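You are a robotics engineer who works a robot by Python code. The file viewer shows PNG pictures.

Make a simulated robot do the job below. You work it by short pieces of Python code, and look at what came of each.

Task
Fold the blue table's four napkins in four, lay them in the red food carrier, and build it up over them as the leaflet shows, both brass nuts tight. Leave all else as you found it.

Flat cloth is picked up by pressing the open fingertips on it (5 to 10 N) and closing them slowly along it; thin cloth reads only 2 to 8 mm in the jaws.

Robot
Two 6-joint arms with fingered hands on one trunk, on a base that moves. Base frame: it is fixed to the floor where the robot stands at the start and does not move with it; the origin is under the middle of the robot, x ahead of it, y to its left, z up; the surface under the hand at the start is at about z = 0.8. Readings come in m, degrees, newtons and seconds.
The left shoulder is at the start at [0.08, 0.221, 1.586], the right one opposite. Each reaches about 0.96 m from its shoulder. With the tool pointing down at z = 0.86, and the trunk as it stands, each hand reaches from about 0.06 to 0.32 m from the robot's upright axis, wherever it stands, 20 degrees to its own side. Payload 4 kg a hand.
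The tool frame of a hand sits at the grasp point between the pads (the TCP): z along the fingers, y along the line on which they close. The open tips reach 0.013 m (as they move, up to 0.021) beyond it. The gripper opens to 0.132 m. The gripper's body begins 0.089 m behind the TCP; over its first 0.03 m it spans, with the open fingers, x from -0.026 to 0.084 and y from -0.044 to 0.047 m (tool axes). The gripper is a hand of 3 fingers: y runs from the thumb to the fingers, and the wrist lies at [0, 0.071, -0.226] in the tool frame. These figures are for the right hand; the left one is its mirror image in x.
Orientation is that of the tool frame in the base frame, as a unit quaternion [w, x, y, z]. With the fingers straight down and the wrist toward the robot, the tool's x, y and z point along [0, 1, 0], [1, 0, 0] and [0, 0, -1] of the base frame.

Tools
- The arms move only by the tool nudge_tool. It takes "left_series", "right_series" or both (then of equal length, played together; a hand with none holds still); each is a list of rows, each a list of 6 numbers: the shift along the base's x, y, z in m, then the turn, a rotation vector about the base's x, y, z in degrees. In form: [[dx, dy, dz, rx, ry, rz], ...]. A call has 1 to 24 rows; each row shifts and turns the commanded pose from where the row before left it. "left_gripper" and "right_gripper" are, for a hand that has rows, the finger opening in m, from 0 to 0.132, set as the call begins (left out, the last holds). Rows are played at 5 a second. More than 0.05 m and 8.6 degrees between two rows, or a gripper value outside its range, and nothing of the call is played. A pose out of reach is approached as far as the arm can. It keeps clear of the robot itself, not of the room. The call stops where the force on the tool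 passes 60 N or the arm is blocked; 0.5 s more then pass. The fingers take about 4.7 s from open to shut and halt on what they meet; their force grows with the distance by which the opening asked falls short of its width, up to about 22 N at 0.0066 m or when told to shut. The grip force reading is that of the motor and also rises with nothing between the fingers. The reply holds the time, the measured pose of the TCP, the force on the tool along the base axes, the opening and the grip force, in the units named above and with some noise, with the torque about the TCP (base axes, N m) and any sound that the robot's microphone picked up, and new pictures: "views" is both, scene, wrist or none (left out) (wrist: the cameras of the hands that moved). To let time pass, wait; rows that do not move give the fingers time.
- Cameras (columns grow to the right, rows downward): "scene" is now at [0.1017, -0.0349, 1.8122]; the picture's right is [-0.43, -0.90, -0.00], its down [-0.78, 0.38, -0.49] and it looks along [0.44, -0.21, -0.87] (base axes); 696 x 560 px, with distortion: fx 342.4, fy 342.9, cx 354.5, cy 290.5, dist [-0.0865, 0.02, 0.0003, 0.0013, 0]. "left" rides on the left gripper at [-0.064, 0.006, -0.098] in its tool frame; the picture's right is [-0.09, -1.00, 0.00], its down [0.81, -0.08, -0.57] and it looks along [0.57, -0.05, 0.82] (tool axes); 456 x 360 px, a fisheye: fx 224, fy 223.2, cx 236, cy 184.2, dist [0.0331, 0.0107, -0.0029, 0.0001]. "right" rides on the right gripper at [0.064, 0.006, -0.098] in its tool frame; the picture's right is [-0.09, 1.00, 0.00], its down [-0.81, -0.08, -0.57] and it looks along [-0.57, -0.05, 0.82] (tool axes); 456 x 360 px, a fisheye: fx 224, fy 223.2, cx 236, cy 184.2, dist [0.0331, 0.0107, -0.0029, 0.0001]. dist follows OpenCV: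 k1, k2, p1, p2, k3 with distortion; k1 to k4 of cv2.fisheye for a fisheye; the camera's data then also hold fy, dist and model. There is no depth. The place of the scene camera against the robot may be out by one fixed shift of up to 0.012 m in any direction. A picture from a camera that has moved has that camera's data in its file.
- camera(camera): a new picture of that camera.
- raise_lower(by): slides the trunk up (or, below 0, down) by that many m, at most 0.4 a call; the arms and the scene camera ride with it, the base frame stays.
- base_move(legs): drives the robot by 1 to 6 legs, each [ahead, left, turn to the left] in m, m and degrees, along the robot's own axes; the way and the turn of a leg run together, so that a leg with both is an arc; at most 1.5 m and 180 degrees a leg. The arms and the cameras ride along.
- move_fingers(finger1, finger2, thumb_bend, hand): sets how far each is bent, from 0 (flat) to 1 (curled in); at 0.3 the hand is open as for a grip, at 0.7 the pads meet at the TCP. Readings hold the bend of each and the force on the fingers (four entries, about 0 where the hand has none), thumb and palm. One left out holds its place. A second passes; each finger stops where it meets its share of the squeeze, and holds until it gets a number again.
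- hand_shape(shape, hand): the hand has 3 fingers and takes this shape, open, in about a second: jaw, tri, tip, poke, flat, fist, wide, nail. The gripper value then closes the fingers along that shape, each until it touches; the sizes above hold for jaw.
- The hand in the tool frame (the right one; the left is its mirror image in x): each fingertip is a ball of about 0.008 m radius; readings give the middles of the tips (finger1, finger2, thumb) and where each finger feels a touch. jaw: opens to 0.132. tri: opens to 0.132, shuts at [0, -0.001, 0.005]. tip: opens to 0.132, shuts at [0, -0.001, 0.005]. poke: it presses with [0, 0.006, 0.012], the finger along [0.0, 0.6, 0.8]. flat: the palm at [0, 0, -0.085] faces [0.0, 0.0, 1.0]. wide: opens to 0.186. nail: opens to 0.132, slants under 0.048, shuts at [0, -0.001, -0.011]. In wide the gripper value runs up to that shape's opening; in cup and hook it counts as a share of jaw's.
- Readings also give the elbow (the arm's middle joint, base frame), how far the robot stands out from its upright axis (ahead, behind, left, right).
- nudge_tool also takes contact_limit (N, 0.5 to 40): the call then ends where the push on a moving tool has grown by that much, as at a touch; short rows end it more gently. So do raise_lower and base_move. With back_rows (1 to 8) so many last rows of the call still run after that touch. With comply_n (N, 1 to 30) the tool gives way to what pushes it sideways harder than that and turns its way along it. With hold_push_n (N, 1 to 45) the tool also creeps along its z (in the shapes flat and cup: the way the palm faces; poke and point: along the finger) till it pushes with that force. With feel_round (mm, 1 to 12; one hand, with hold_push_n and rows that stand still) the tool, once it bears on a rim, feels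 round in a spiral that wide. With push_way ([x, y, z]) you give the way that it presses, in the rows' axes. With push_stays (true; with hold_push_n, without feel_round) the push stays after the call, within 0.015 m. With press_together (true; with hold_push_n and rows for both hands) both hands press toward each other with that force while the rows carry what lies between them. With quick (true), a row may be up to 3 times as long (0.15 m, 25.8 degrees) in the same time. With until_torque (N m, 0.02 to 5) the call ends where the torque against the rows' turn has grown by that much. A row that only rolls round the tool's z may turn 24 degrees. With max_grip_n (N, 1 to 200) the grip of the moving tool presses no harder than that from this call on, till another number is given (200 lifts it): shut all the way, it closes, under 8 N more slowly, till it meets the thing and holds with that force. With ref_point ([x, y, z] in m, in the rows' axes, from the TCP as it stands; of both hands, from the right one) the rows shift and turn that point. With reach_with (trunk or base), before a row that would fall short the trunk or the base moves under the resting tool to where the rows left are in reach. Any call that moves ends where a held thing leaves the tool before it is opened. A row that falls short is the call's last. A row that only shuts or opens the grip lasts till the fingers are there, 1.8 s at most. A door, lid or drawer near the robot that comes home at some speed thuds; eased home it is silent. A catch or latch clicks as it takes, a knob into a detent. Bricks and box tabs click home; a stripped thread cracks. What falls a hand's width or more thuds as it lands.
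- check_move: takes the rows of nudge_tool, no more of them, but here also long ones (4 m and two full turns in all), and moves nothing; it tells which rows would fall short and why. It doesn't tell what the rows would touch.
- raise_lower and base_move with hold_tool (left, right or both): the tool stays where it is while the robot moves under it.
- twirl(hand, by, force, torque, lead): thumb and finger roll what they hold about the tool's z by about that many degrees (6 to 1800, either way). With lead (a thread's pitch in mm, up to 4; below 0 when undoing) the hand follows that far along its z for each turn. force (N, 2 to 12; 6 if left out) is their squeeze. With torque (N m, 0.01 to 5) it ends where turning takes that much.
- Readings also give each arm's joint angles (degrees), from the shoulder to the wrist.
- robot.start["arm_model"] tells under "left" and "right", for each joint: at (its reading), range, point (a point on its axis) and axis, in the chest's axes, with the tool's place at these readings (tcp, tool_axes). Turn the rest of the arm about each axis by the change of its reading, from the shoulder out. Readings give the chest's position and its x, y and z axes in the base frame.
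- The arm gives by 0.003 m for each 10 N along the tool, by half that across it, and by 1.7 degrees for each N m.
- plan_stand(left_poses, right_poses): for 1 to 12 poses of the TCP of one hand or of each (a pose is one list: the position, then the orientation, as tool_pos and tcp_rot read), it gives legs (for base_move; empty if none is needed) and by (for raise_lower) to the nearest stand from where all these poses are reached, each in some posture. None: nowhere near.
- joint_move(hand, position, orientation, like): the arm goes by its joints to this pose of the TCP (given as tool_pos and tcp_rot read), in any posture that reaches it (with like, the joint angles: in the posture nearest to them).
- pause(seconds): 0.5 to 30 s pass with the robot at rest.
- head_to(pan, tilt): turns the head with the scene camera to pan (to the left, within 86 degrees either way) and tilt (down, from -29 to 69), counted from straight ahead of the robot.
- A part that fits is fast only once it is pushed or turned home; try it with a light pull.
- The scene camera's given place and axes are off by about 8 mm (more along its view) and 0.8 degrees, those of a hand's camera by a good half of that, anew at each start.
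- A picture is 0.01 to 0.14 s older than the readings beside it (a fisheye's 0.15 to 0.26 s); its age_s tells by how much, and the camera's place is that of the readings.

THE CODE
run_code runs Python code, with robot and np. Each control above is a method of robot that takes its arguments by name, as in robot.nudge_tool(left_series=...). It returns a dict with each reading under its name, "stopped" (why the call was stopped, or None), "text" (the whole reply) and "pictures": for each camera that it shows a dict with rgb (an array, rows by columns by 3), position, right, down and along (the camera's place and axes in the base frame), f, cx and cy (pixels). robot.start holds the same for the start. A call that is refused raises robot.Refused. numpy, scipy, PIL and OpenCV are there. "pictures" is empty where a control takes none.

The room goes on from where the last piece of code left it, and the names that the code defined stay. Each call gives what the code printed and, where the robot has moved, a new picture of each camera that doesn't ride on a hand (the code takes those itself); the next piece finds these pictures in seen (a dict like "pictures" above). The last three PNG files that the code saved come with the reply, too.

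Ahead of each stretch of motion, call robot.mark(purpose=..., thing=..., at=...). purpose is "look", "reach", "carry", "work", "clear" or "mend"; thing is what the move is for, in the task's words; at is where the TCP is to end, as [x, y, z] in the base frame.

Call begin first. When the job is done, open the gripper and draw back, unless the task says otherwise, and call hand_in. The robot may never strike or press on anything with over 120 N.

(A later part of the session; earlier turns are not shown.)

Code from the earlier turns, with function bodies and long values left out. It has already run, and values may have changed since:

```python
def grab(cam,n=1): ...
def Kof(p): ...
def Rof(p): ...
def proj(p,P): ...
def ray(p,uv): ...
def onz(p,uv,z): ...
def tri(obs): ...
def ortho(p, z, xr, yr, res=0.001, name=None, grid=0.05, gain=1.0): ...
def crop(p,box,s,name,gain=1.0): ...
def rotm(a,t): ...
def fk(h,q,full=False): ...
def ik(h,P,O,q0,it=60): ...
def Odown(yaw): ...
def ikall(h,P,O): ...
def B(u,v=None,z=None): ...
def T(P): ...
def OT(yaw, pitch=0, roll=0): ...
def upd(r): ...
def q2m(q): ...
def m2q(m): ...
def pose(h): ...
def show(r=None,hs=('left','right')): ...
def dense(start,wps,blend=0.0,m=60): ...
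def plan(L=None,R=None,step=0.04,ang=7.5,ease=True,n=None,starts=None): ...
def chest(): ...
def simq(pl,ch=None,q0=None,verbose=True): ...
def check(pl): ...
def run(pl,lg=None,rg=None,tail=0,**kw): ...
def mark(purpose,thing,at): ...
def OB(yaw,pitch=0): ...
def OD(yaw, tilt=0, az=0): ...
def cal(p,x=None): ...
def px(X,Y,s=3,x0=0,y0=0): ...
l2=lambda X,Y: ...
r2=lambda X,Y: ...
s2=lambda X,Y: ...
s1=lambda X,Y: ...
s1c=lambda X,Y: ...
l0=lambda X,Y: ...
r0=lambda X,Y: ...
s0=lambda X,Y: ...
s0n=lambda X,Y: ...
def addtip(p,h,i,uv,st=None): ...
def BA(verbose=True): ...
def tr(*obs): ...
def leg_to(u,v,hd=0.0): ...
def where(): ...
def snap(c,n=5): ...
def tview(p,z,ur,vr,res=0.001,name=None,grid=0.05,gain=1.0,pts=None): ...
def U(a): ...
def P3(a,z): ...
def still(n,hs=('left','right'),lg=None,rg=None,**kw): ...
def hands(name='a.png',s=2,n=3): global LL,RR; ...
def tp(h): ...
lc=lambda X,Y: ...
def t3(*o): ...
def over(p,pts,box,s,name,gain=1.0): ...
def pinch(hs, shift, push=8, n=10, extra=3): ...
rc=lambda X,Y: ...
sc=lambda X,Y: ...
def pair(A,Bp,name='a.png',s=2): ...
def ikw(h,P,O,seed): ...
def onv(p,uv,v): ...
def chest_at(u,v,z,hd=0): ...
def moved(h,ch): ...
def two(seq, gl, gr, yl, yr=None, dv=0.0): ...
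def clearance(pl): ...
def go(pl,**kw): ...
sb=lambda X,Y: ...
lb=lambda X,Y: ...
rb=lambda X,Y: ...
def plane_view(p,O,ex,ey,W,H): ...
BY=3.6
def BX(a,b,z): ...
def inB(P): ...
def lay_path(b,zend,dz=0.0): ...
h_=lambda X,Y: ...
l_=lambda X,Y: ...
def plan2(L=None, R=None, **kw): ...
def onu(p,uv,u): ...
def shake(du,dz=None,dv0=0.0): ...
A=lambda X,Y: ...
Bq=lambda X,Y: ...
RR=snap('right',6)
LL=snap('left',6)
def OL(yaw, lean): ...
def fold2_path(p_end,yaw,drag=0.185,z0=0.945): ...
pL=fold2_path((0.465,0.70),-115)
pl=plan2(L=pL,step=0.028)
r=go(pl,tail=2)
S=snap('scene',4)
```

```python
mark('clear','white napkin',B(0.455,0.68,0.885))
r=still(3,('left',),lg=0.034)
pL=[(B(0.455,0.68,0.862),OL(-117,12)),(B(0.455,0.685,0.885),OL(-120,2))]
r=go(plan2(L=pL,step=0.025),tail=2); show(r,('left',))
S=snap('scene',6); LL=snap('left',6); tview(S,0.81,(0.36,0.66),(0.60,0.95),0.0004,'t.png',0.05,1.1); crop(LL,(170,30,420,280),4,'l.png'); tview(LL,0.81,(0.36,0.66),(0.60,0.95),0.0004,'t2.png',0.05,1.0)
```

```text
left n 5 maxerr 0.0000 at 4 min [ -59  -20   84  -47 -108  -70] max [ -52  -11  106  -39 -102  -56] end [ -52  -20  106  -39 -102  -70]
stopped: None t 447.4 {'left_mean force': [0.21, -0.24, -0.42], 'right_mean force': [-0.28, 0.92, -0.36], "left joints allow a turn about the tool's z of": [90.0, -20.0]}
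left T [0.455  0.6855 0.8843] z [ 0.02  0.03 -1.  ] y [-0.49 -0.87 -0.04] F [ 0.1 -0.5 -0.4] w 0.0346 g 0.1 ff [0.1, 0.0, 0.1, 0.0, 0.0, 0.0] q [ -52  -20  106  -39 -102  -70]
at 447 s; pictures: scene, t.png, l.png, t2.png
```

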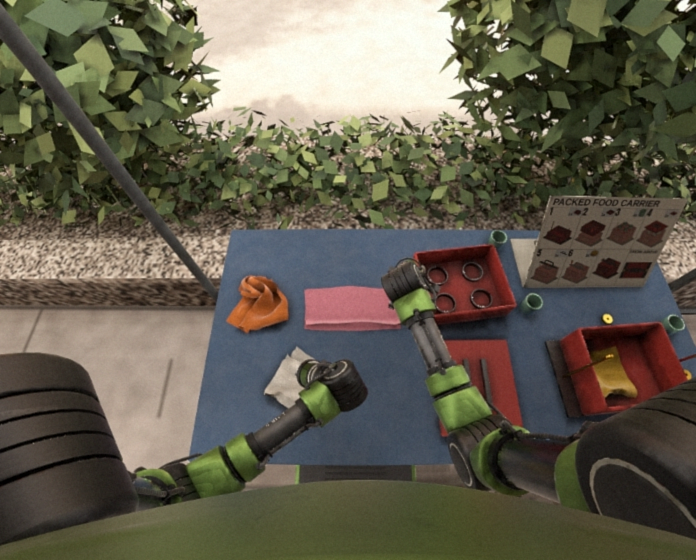

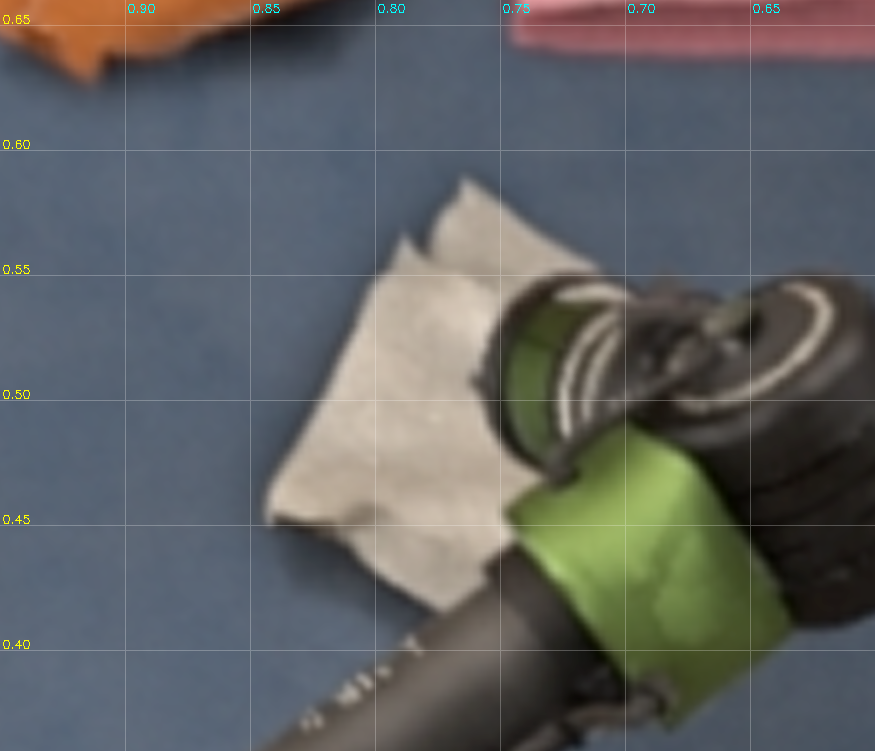

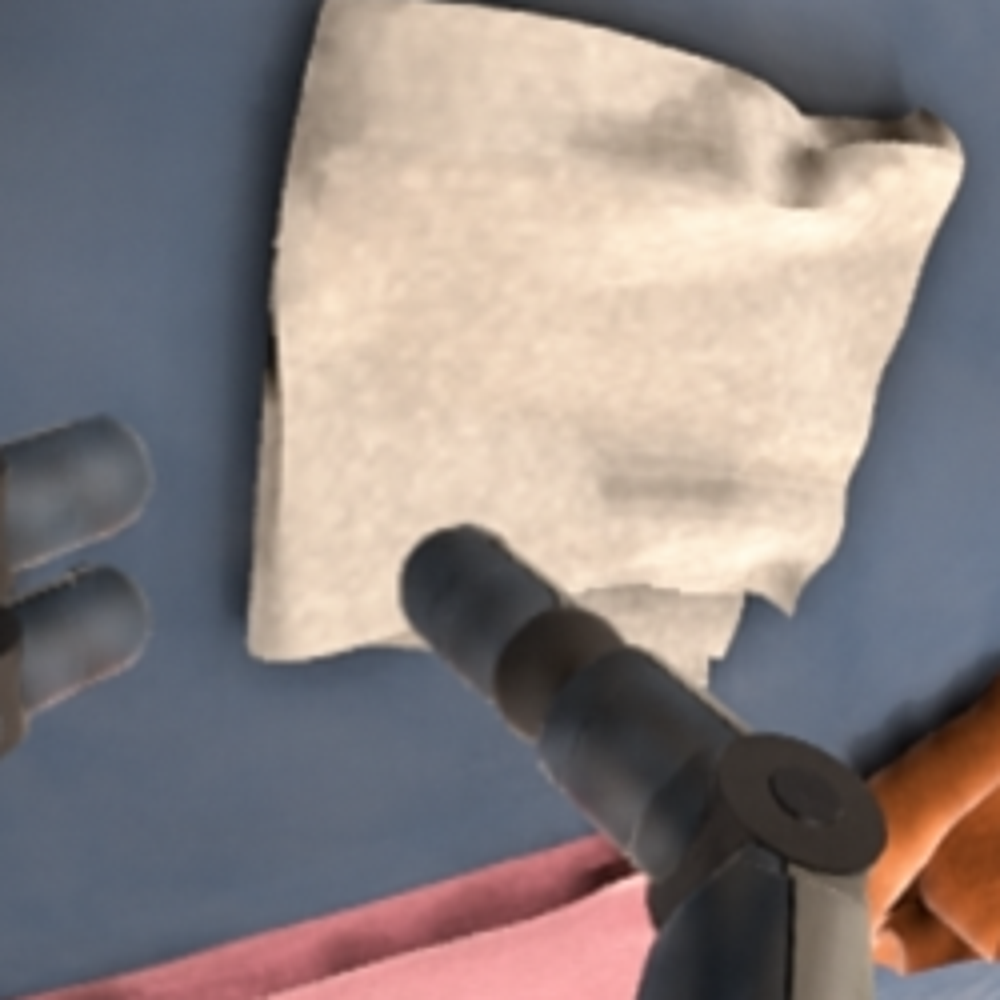

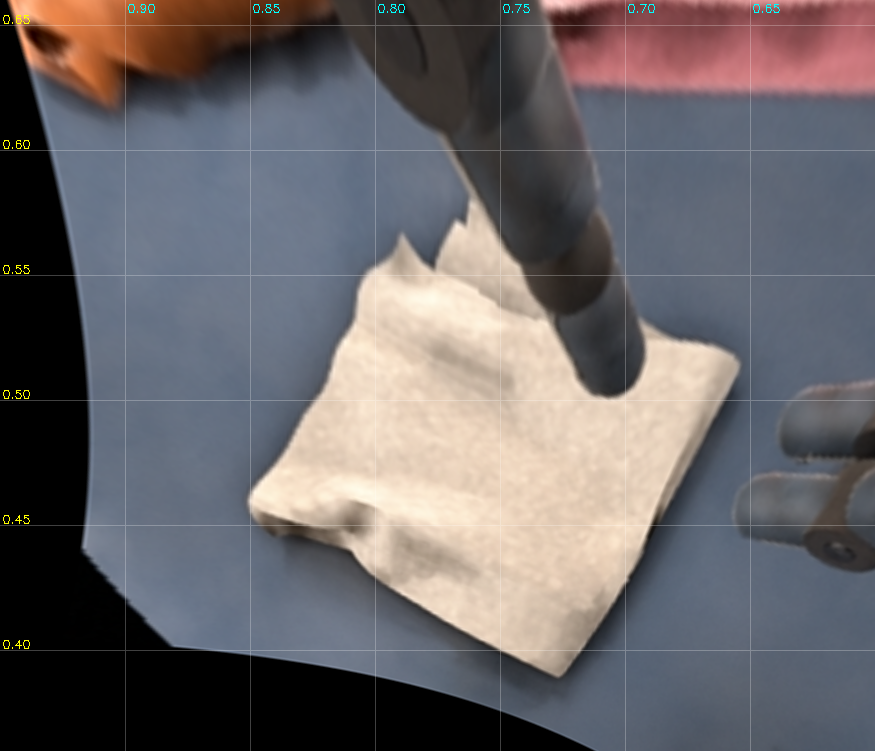

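```python
g=(0.459,0.708)
mark('reach','white napkin',B(*g,0.818))
r=go(plan2(L=[(B(*g,0.858),OT(-119.5)),(B(*g,0.828),OT(-119.5))],step=0.022),tail=1)
r=still(6,('left',),hold_push_n=7); show(r,('left',))
L0=snap('left',1)
r=pinch(('left',),[(0,0)],push=7); show(r,('left',))
L1=snap('left',2); pair(L0,L1,'h.png')
```

```text
left n 4 maxerr 0.0002 at 4 min [ -52  -21   96  -39 -102  -71] max [-46 -20 105 -38 -90 -69] end [-46 -20  96 -38 -90 -69]
stopped: None t 451.3 {'left_mean force': [0.32, -0.12, 0.47], 'right_mean force': [-0.3, 0.9, -0.35], "left joints allow a turn about the tool's z of": [80.0, -80.0]}
left T [0.4592 0.7073 0.8163] z [-0. -0. -1.] y [-0.49 -0.87  0.  ] F [-0.1 -0.1  3. ] w 0.0346 g 0.0 ff [0.0, 0.0, 0.0, 0.0, 0.0, 0.0] q [-46 -19  94 -38 -88 -68]
stopped: None t 456.0 {'left_mean force': [0.84, -0.23, 6.63], 'right_mean force': [-0.28, 0.9, -0.35], "left joints allow a turn about the tool's z of": [80.0, -260.0]}
left T [0.4593 0.707  0.8153] z [-0.  0. -1.] y [-0.49 -0.87 -0.  ] F [1.2 0.2 6.4] w 0.0059 g 6.9 ff [0.0, 0.0, 0.1, 0.0, 0.0, 0.1] q [-46 -19  94 -38 -88 -67]
at 456 s; pictures: scene, h.png
```

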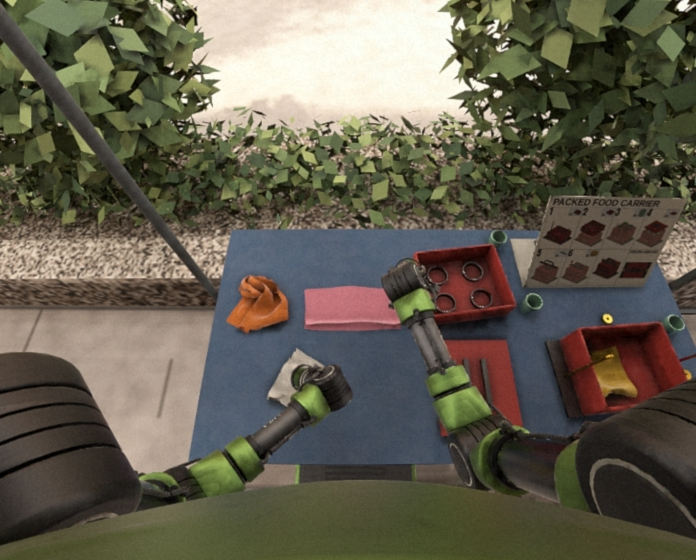

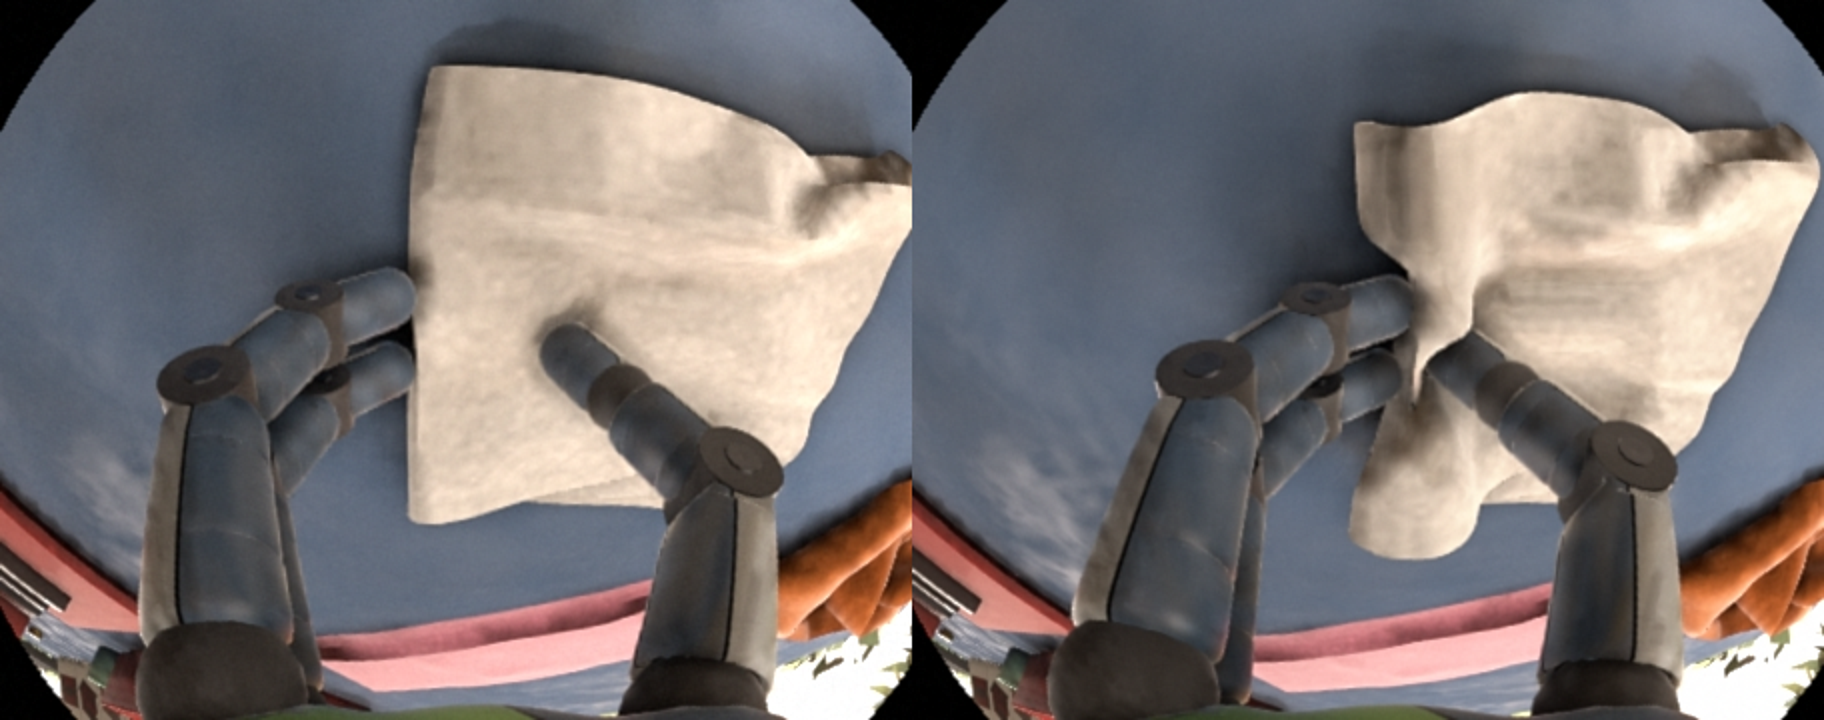

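```python
pL=[(B(0.468,0.722,0.865),OT(-120)),(B(0.50,0.775,0.94),OT(-128,2)),(B(0.55,0.84,1.06),OT(-150,6))]
mark('carry','white napkin',pL[-1][0])
r=go(plan2(L=pL,step=0.03),tail=1,max_grip_n=200); show(r,('left',))
g=(0.712,0.6075)
mark('reach','pink napkin',B(*g,0.816))
r=upd(robot.raise_lower(by=-0.045)); where(); show(r,('left','right'))
pr=[(B(0.708,0.56,0.868),OT(118)),(B(*g,0.85),OT(94)),(B(*g,0.825),OT(91))]
pl=plan2(R=pr,step=0.03); clearance(pl)
r=go(pl,tail=1); show(r,('right',))
hands('h.png',2,2)
```

```text
left n 11 maxerr 0.0000 at 10 min [ -46  -28   93  -41  -91 -147] max [ -2 -19 138 -22 -72 -67] end [  -2  -26  138  -22  -72 -147]
stopped: None t 458.7 {"left joints allow a turn about the tool's z of": [10.0, -60.0]}
left T [0.5501 0.8405 1.0575] z [ 0.11 -0.   -0.99] y [-0.86 -0.5  -0.09] F [ 0.4 -0.2 -1.3] w 0.0051 g 22.1 ff [0.0, 0.0, 0.1, 0.0, 0.1, 0.1] q [  -2  -26  138  -21  -72 -147]
base [0.1849 0.5925] hd -0.5 chest z 1.4914
stopped: None t 459.9 {}
left T [0.55   0.8409 1.0131] z [ 0.11 -0.   -0.99] y [-0.86 -0.5  -0.09] F [ 0.2  0.  -0.7] w 0.0051 g 22.1 ff [0.0, 0.1, 0.1, 0.1, 0.0, 0.0] q [  -2  -26  138  -21  -72 -147]
right T [0.7012 0.4704 0.8717] z [ 0.08  0.   -1.  ] y [-0.94  0.34 -0.07] F [-0.4  0.2 -0.4] w 0.0405 g 0.1 ff [0.0, 0.0, 0.0, 0.0, 0.0, 0.1] q [ -19   -1   93  -30  -58 -133]
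min axis distance between arms 0.230
right n 11 maxerr 0.0000 at 10 min [ -35   -1   40  -40  -99 -133] max [-19  32  93 -29 -58 -53] end [-35  32  40 -33 -96 -53]
stopped: None t 462.8 {"right joints allow a turn about the tool's z of": [40.0, -110.0]}
right T [0.7105 0.6077 0.8241] z [-0. -0. -1.] y [-0.02  1.   -0.  ] F [-0.3  0.5  0.3] w 0.0405 g 0.0 ff [0.1, 0.0, 0.0, 0.0, 0.0, 0.1] q [-35  32  40 -33 -96 -53]
at 463 s; pictures: scene, h.png
```

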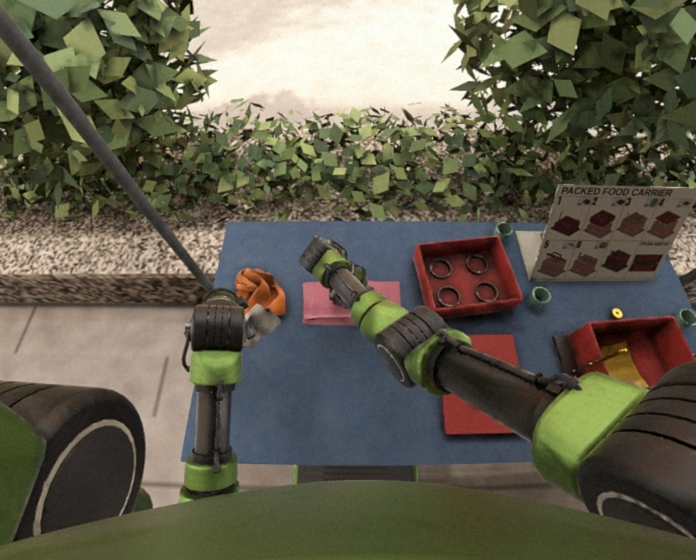

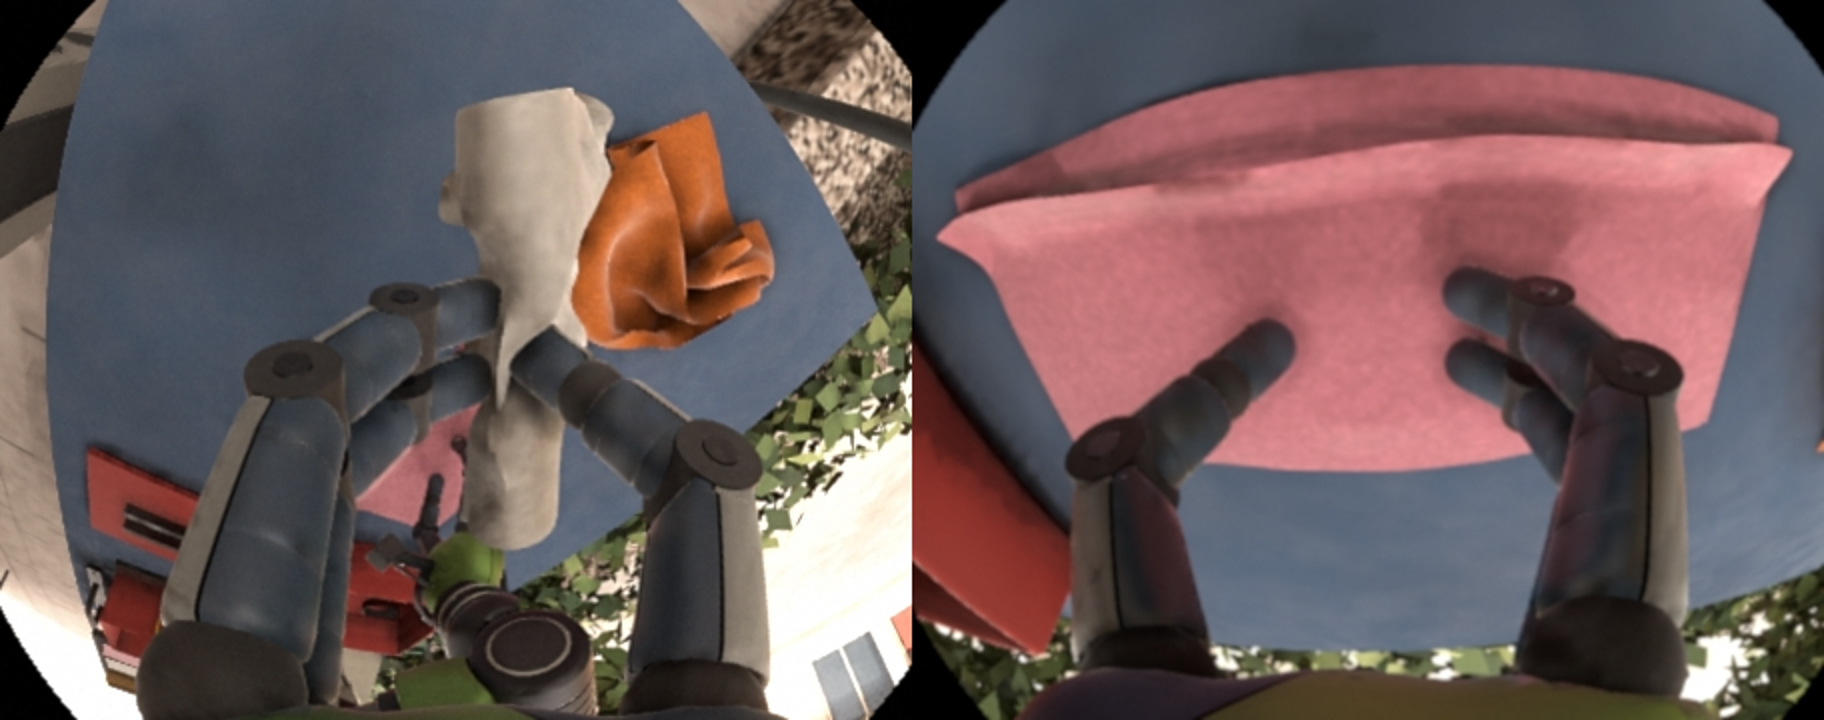

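```python
r=still(6,('right',),hold_push_n=8); show(r,('right',))
mark('work','pink napkin',B(0.70,0.55,0.96))
r=pinch(('right',),[(0,0)]); show(r,('right',))
R0=snap('right',1)
pr=[(B(0.709,0.605,0.86),OT(93)),(B(0.705,0.575,0.925),OT(100,3)),(B(0.70,0.53,0.975),OT(115,3))]
pl=plan2(R=pr,step=0.028); clearance(pl)
r=go(pl,tail=3,max_grip_n=200); show(r,('right',))
RR=snap('right',3); pair(R0,RR,'h.png'); S=snap('scene',3); crop(S,(320,210,460,330),7,'s.png',1.2); LL=snap('left',3); crop(LL,(120,150,300,360),4,'l.png')
```

```text
stopped: None t 464.4 {'left_mean force': [0.34, -0.28, -0.61], 'right_mean force': [-0.36, 0.24, 4.15], "right joints allow a turn about the tool's z of": [20.0, -110.0]}
right T [0.7115 0.6083 0.8149] z [-0. -0. -1.] y [-0.02  1.   -0.  ] F [-0.6 -0.3  9.3] w 0.0427 g 0.0 ff [0.1, 0.0, 0.0, 0.0, 0.1, 0.1] q [-35  33  36 -32 -93 -51]
stopped: None t 469.6 {'left_mean force': [0.44, -0.15, -0.53], 'right_mean force': [-0.16, -0.19, 7.25], "right joints allow a turn about the tool's z of": [20.0, -110.0]}
right T [0.7118 0.6089 0.8141] z [ 0.  0. -1.] y [-0.02  1.    0.  ] F [-0.2 -0.6  7.6] w 0.0038 g 6.7 ff [0.0, 0.0, 0.0, 0.0, 0.1, 0.0] q [-35  33  35 -32 -93 -51]
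min axis distance between arms 0.228
right n 8 maxerr 0.0001 at 2 min [ -35   12   35  -43 -107  -97] max [-30  34  95 -33 -93 -51] end [ -30   12   95  -43 -104  -97]
stopped: None t 472.0 {'left_mean force': [0.49, -0.27, -0.58], 'right_mean force': [0.3, -0.15, -0.15], "right joints allow a turn about the tool's z of": [20.0, -70.0]}
right T [0.6988 0.5287 0.9716] z [ 0.04 -0.   -1.  ] y [-0.42  0.91 -0.02] F [ 0.6  0.2 -0.2] w 0.0035 g 21.8 ff [0.0, 0.1, 0.1, 0.0, 0.0, 0.0] q [ -30   12   95  -42 -104  -97]
at 473 s; pictures: scene, h.png, s.png, l.png
```

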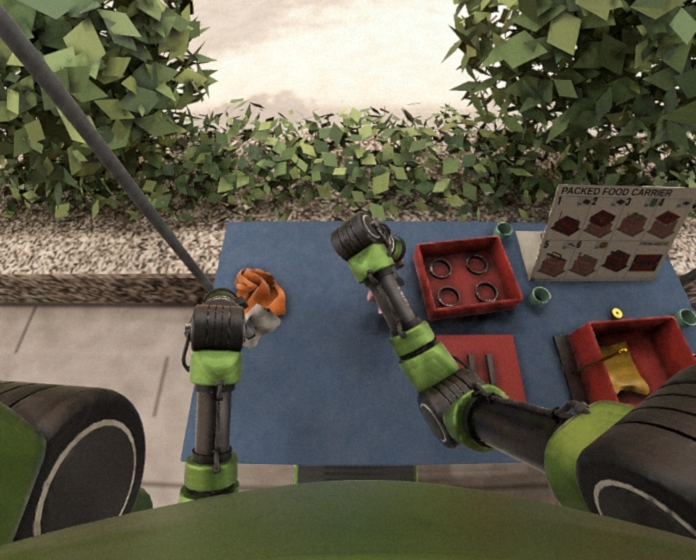

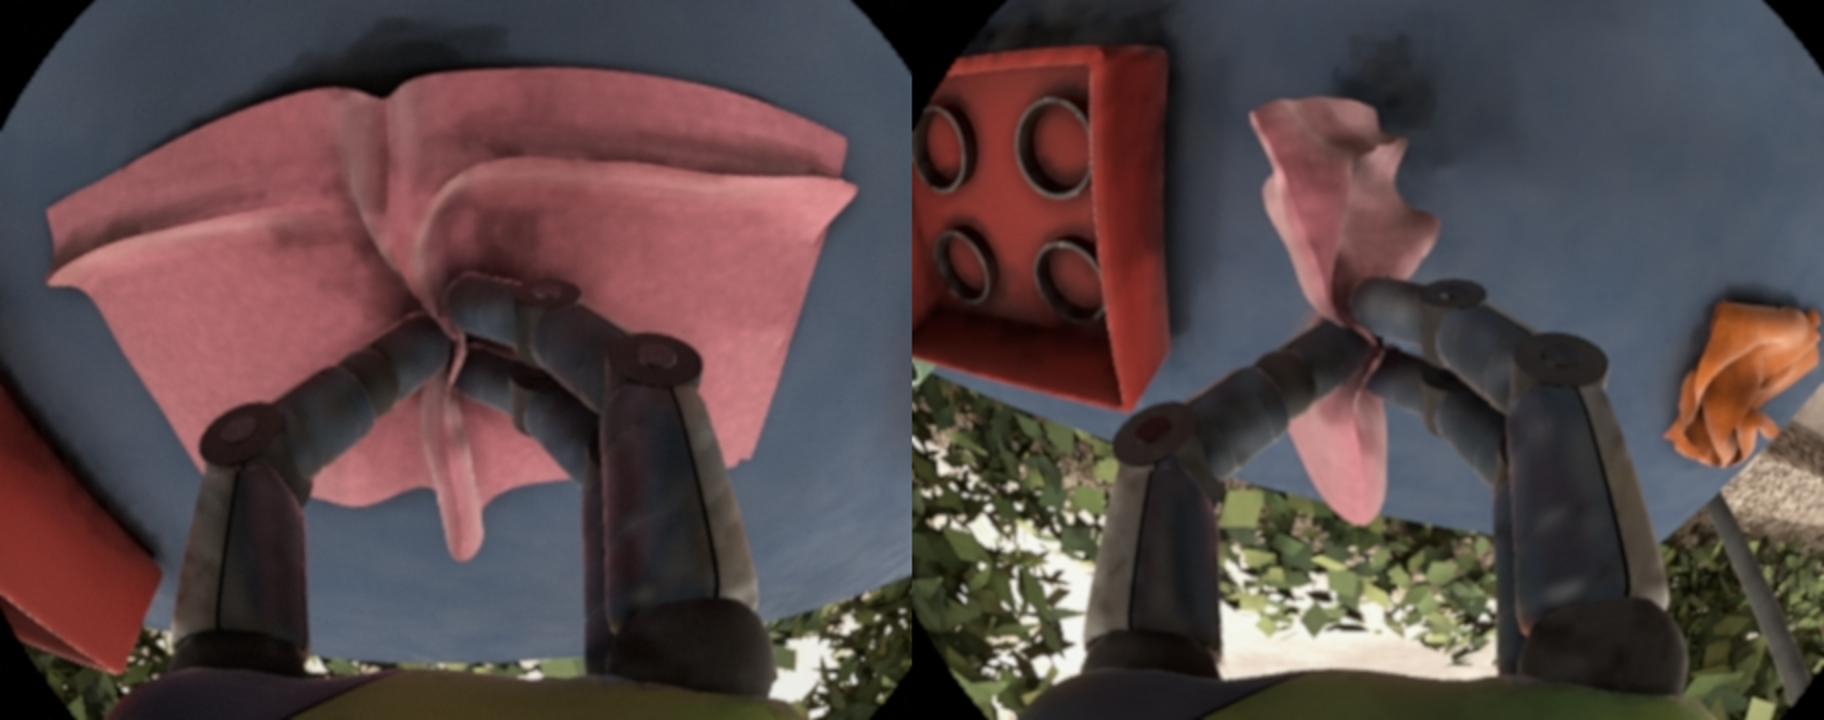

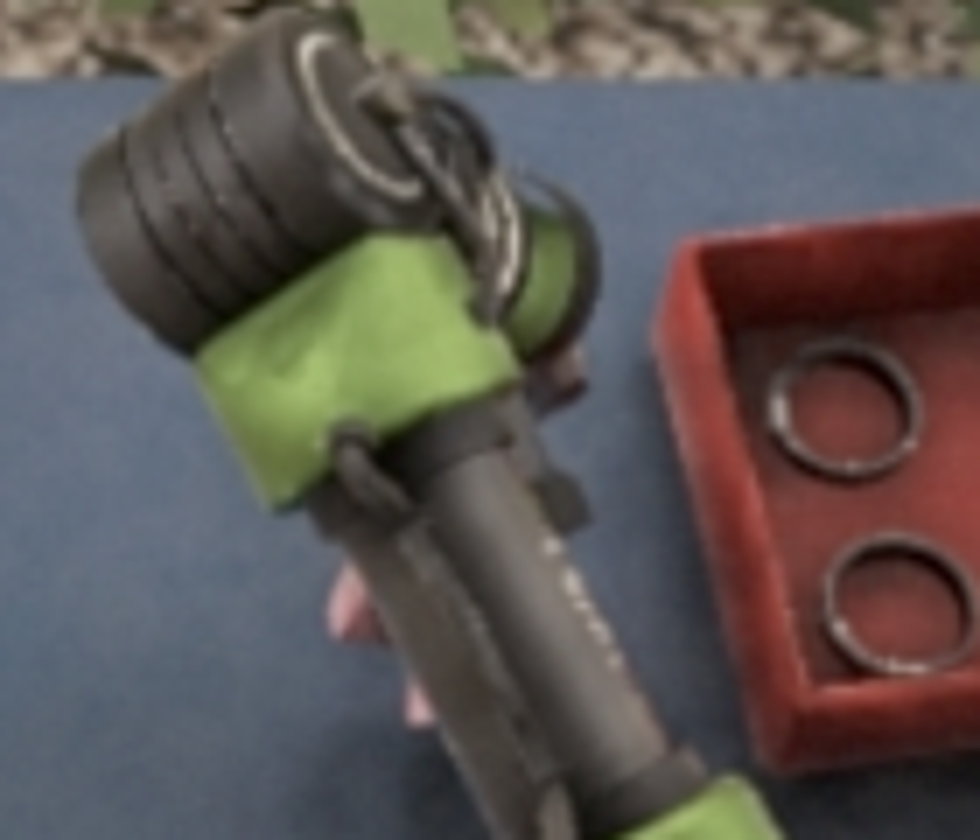

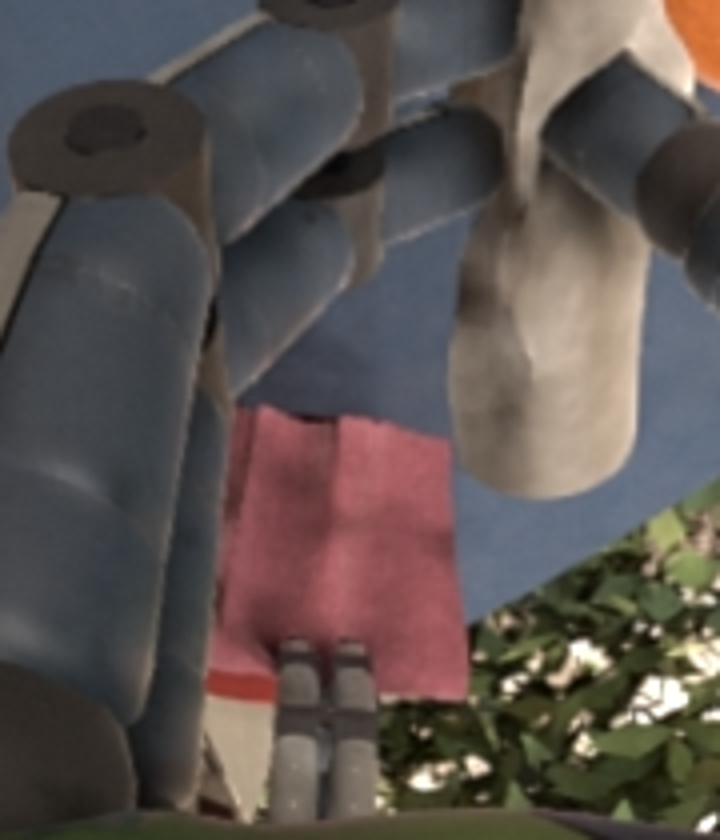

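```python
Y=180+BY
tgt=(0.03,-0.13,3.0)
ch=chest_at(tgt[0],tgt[1],chest()[0][2],tgt[2]); cp,cR=chest()
def pre(P,O): return cp+cR@ch[1].T@(P-ch[0]), cR@ch[1].T@O   # pose now, so that it is (P,O) after the drive
Pp,Op=pre(BX(0.15,-0.042,1.075),OT(Y,4)); print(T(Pp), T(moved('left',ch)[0]))
mark('carry','pink napkin',BX(0.15,-0.042,1.075))
pl=plan2(R=[(B(0.745,0.53,1.035),OT(145,4)),(Pp,Op)],step=0.03); clearance(pl)
r=go(pl)
r=upd(robot.base_move(legs=[leg_to(*tgt)])); where(); show(r,('left','right'))
S=snap('scene',3); crop(S,(200,150,520,420),3,'s.png',1.15); hands('h.png',2,3)
```

```text
[0.80587888 0.50549163 1.07458966] [0.38008938 0.13928845 1.01264405]
min axis distance between arms 0.281
right n 10 maxerr 0.0000 at 8 min [ -29   12   95  -42 -104 -166] max [-17  20 102 -11 -78 -97] end [ -17   20  101  -11  -78 -166]
base [ 0.0275 -0.1394] hd 2.7 chest z 1.4916
stopped: None t 481.0 {}
left T [0.3793 0.1325 1.012 ] z [ 0.11  0.   -0.99] y [-0.83 -0.55 -0.09] F [ 0.3 -0.1 -0.9] w 0.0051 g 21.5 ff [0.1, 0.0, 0.0, 0.1, 0.0, 0.0] q [  -2  -26  138  -21  -72 -147]
right T [ 0.6535 -0.188   1.0743] z [ 0.07  0.01 -1.  ] y [-1.   -0.06 -0.07] F [-0.3  0.3  0.1] w 0.0032 g 22.4 ff [0.1, 0.0, 0.1, 0.0, 0.0, 0.0] q [ -17   20  101  -11  -78 -166]
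at 482 s; pictures: scene, s.png, h.png
```

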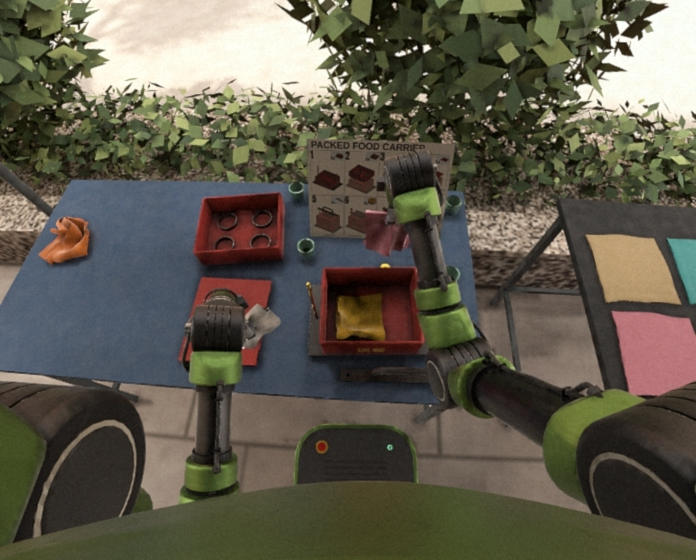

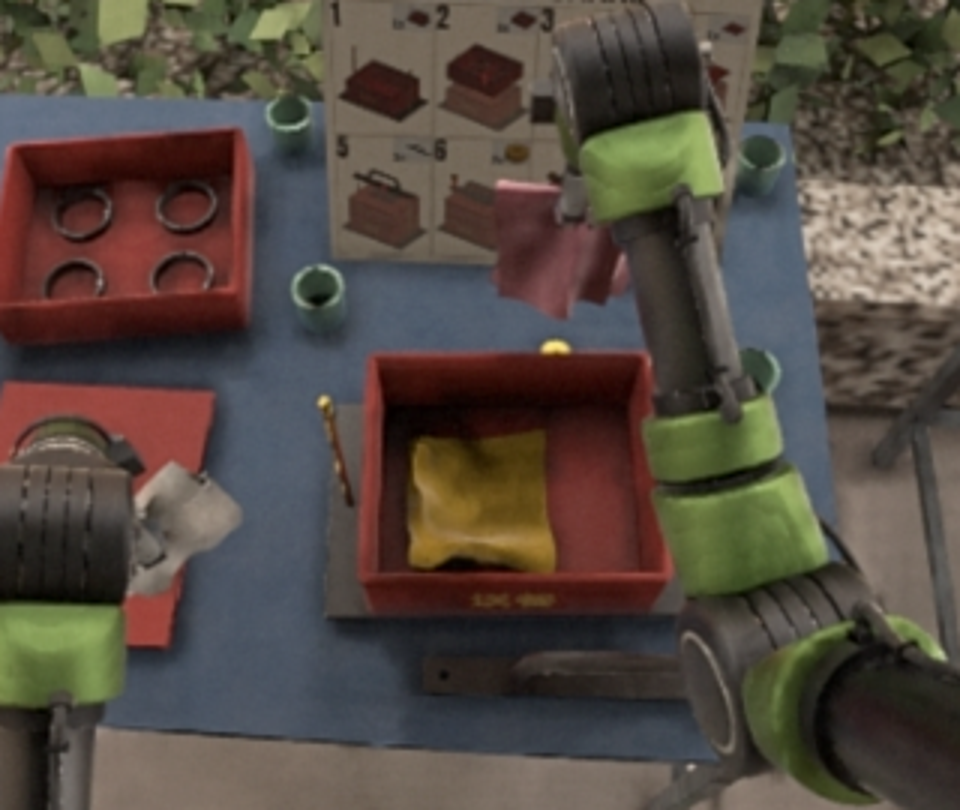

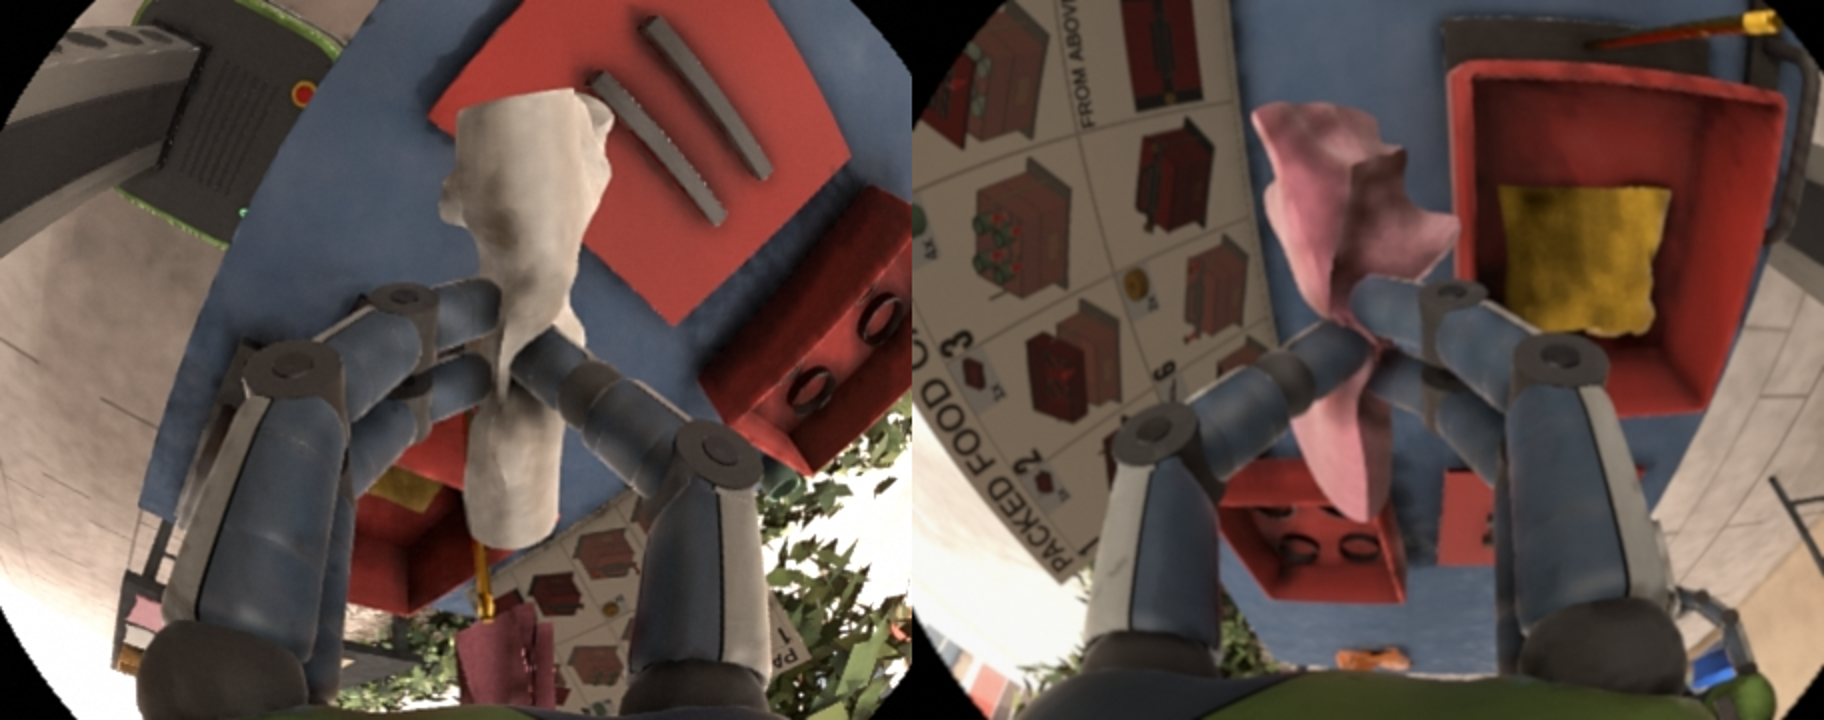

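```python
pth=lay_path(-0.036,0.845)[1:]
pl=plan2(R=pth,step=0.025); clearance(pl)
mark('carry','pink napkin',pth[-1][0])
r=go(pl,tail=1); show(r,('right',))
S=snap('scene',2); crop(S,(280,230,470,390),5,'s.png',1.2); hands('h.png',2,2)
```

```text
min axis distance between arms 0.319
right n 15 maxerr 0.0001 at 15 min [ -26   -7   96  -20  -78 -166] max [ -16   20  105  -11  -58 -150] end [ -26   -7   97  -16  -58 -150]
stopped: None t 486.2 {"right joints allow a turn about the tool's z of": [100.0, -10.0]}
right T [ 0.4581 -0.1878  0.8455] z [-0.09  0.   -1.  ] y [-0.99 -0.06  0.09] F [0.  0.9 0.1] w 0.0032 g 22.4 ff [0.1, 0.1, 0.1, 0.0, 0.1, 0.0] q [ -26   -8   98  -17  -59 -149]
at 486 s; pictures: scene, s.png, h.png
```

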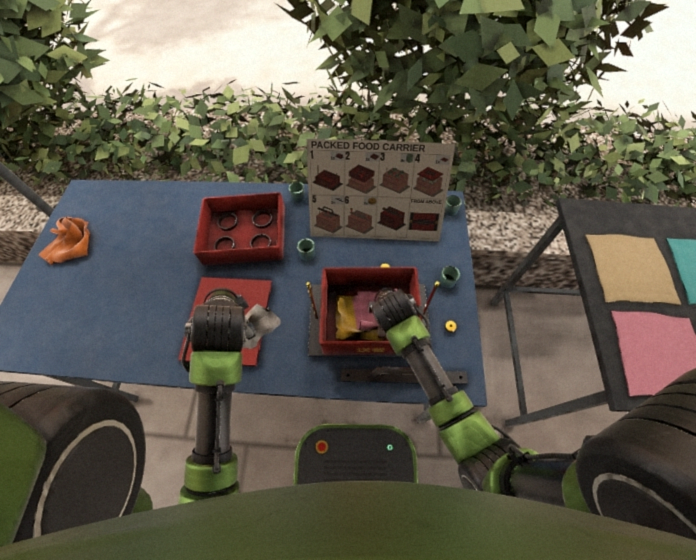

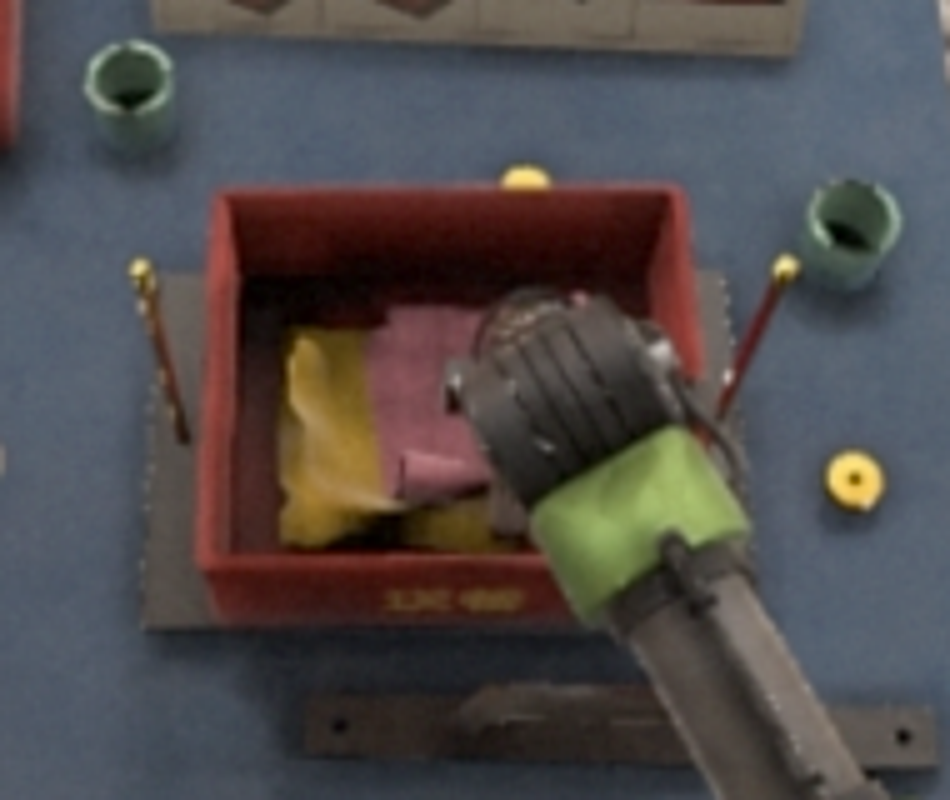

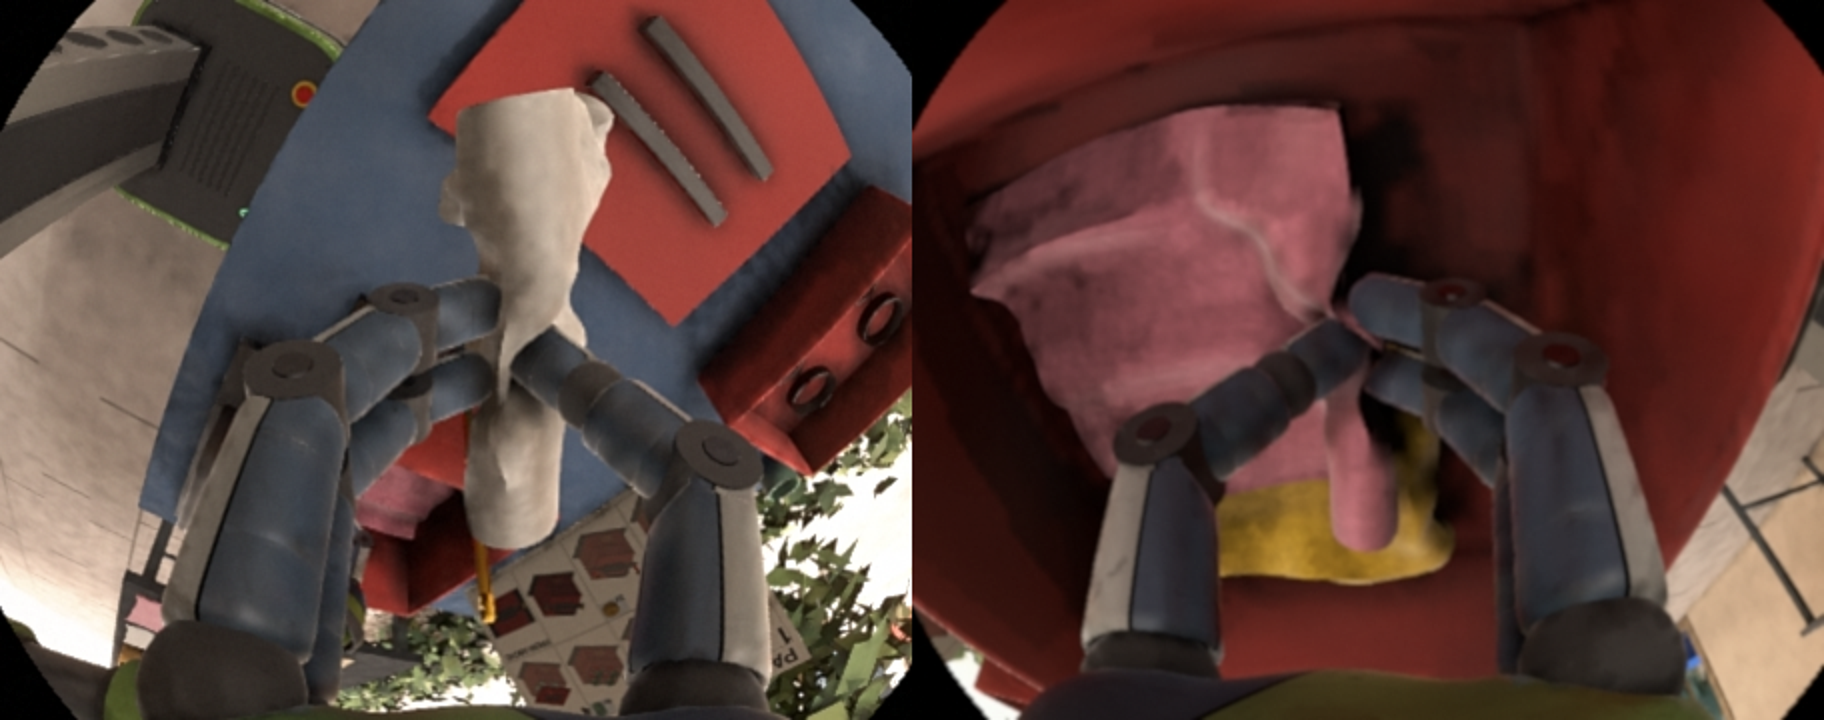

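```python
mark('clear','pink napkin',B(0.60,-0.34,1.09))
r=still(4,('right',),rg=0.03)
pr=[(BX(-0.047,-0.036,0.90),OT(Y,-4)),(BX(-0.02,-0.036,1.0),OT(Y-3,0)),(BX(0.05,-0.07,1.08),OT(175,8))]
pL=[(B(0.45,0.135,1.025),OT(-152,6)),(B(0.54,0.13,1.05),OT(-156,6)),(B(0.62,0.10,1.07),OT(-162,5))]
pl=plan2(L=pL,R=pr,step=0.03); clearance(pl)
r=go(pl,tail=1); show(r,('left','right'))
S=snap('scene',4); crop(S,(280,230,470,390),5,'s.png',1.3); hands('h.png',2,4)
```

```text
min axis distance between arms 0.286
left n 11 maxerr 0.0002 at 11 min [  -4  -26  108  -22  -79 -163] max [   0   14  138  -13  -72 -147] end [  -4   14  108  -13  -79 -163]
right n 11 maxerr 0.0002 at 1 min [ -27   -8   97  -20  -82 -157] max [ -20    5  121  -16  -59 -150] end [ -20    5  121  -20  -82 -157]
stopped: None t 490.7 {"left joints allow a turn about the tool's z of": [10.0, -70.0], "right joints allow a turn about the tool's z of": [60.0, -10.0]}
left T [0.6203 0.0993 1.0697] z [ 0.09 -0.   -1.  ] y [-0.95 -0.31 -0.08] F [ 0.2  0.2 -0.8] w 0.0051 g 22.4 ff [0.0, 0.0, 0.0, 0.0, 0.0, 0.0] q [  -4   14  109  -12  -79 -163]
right T [ 0.5574 -0.2146  1.0799] z [ 0.14 -0.   -0.99] y [-0.99  0.09 -0.14] F [-1.  -0.  -0.9] w 0.0305 g 0.1 ff [0.0, 0.0, 0.0, 0.0, 0.1, 0.0] q [ -21    5  122  -20  -82 -157]
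at 491 s; pictures: scene, s.png, h.png
```

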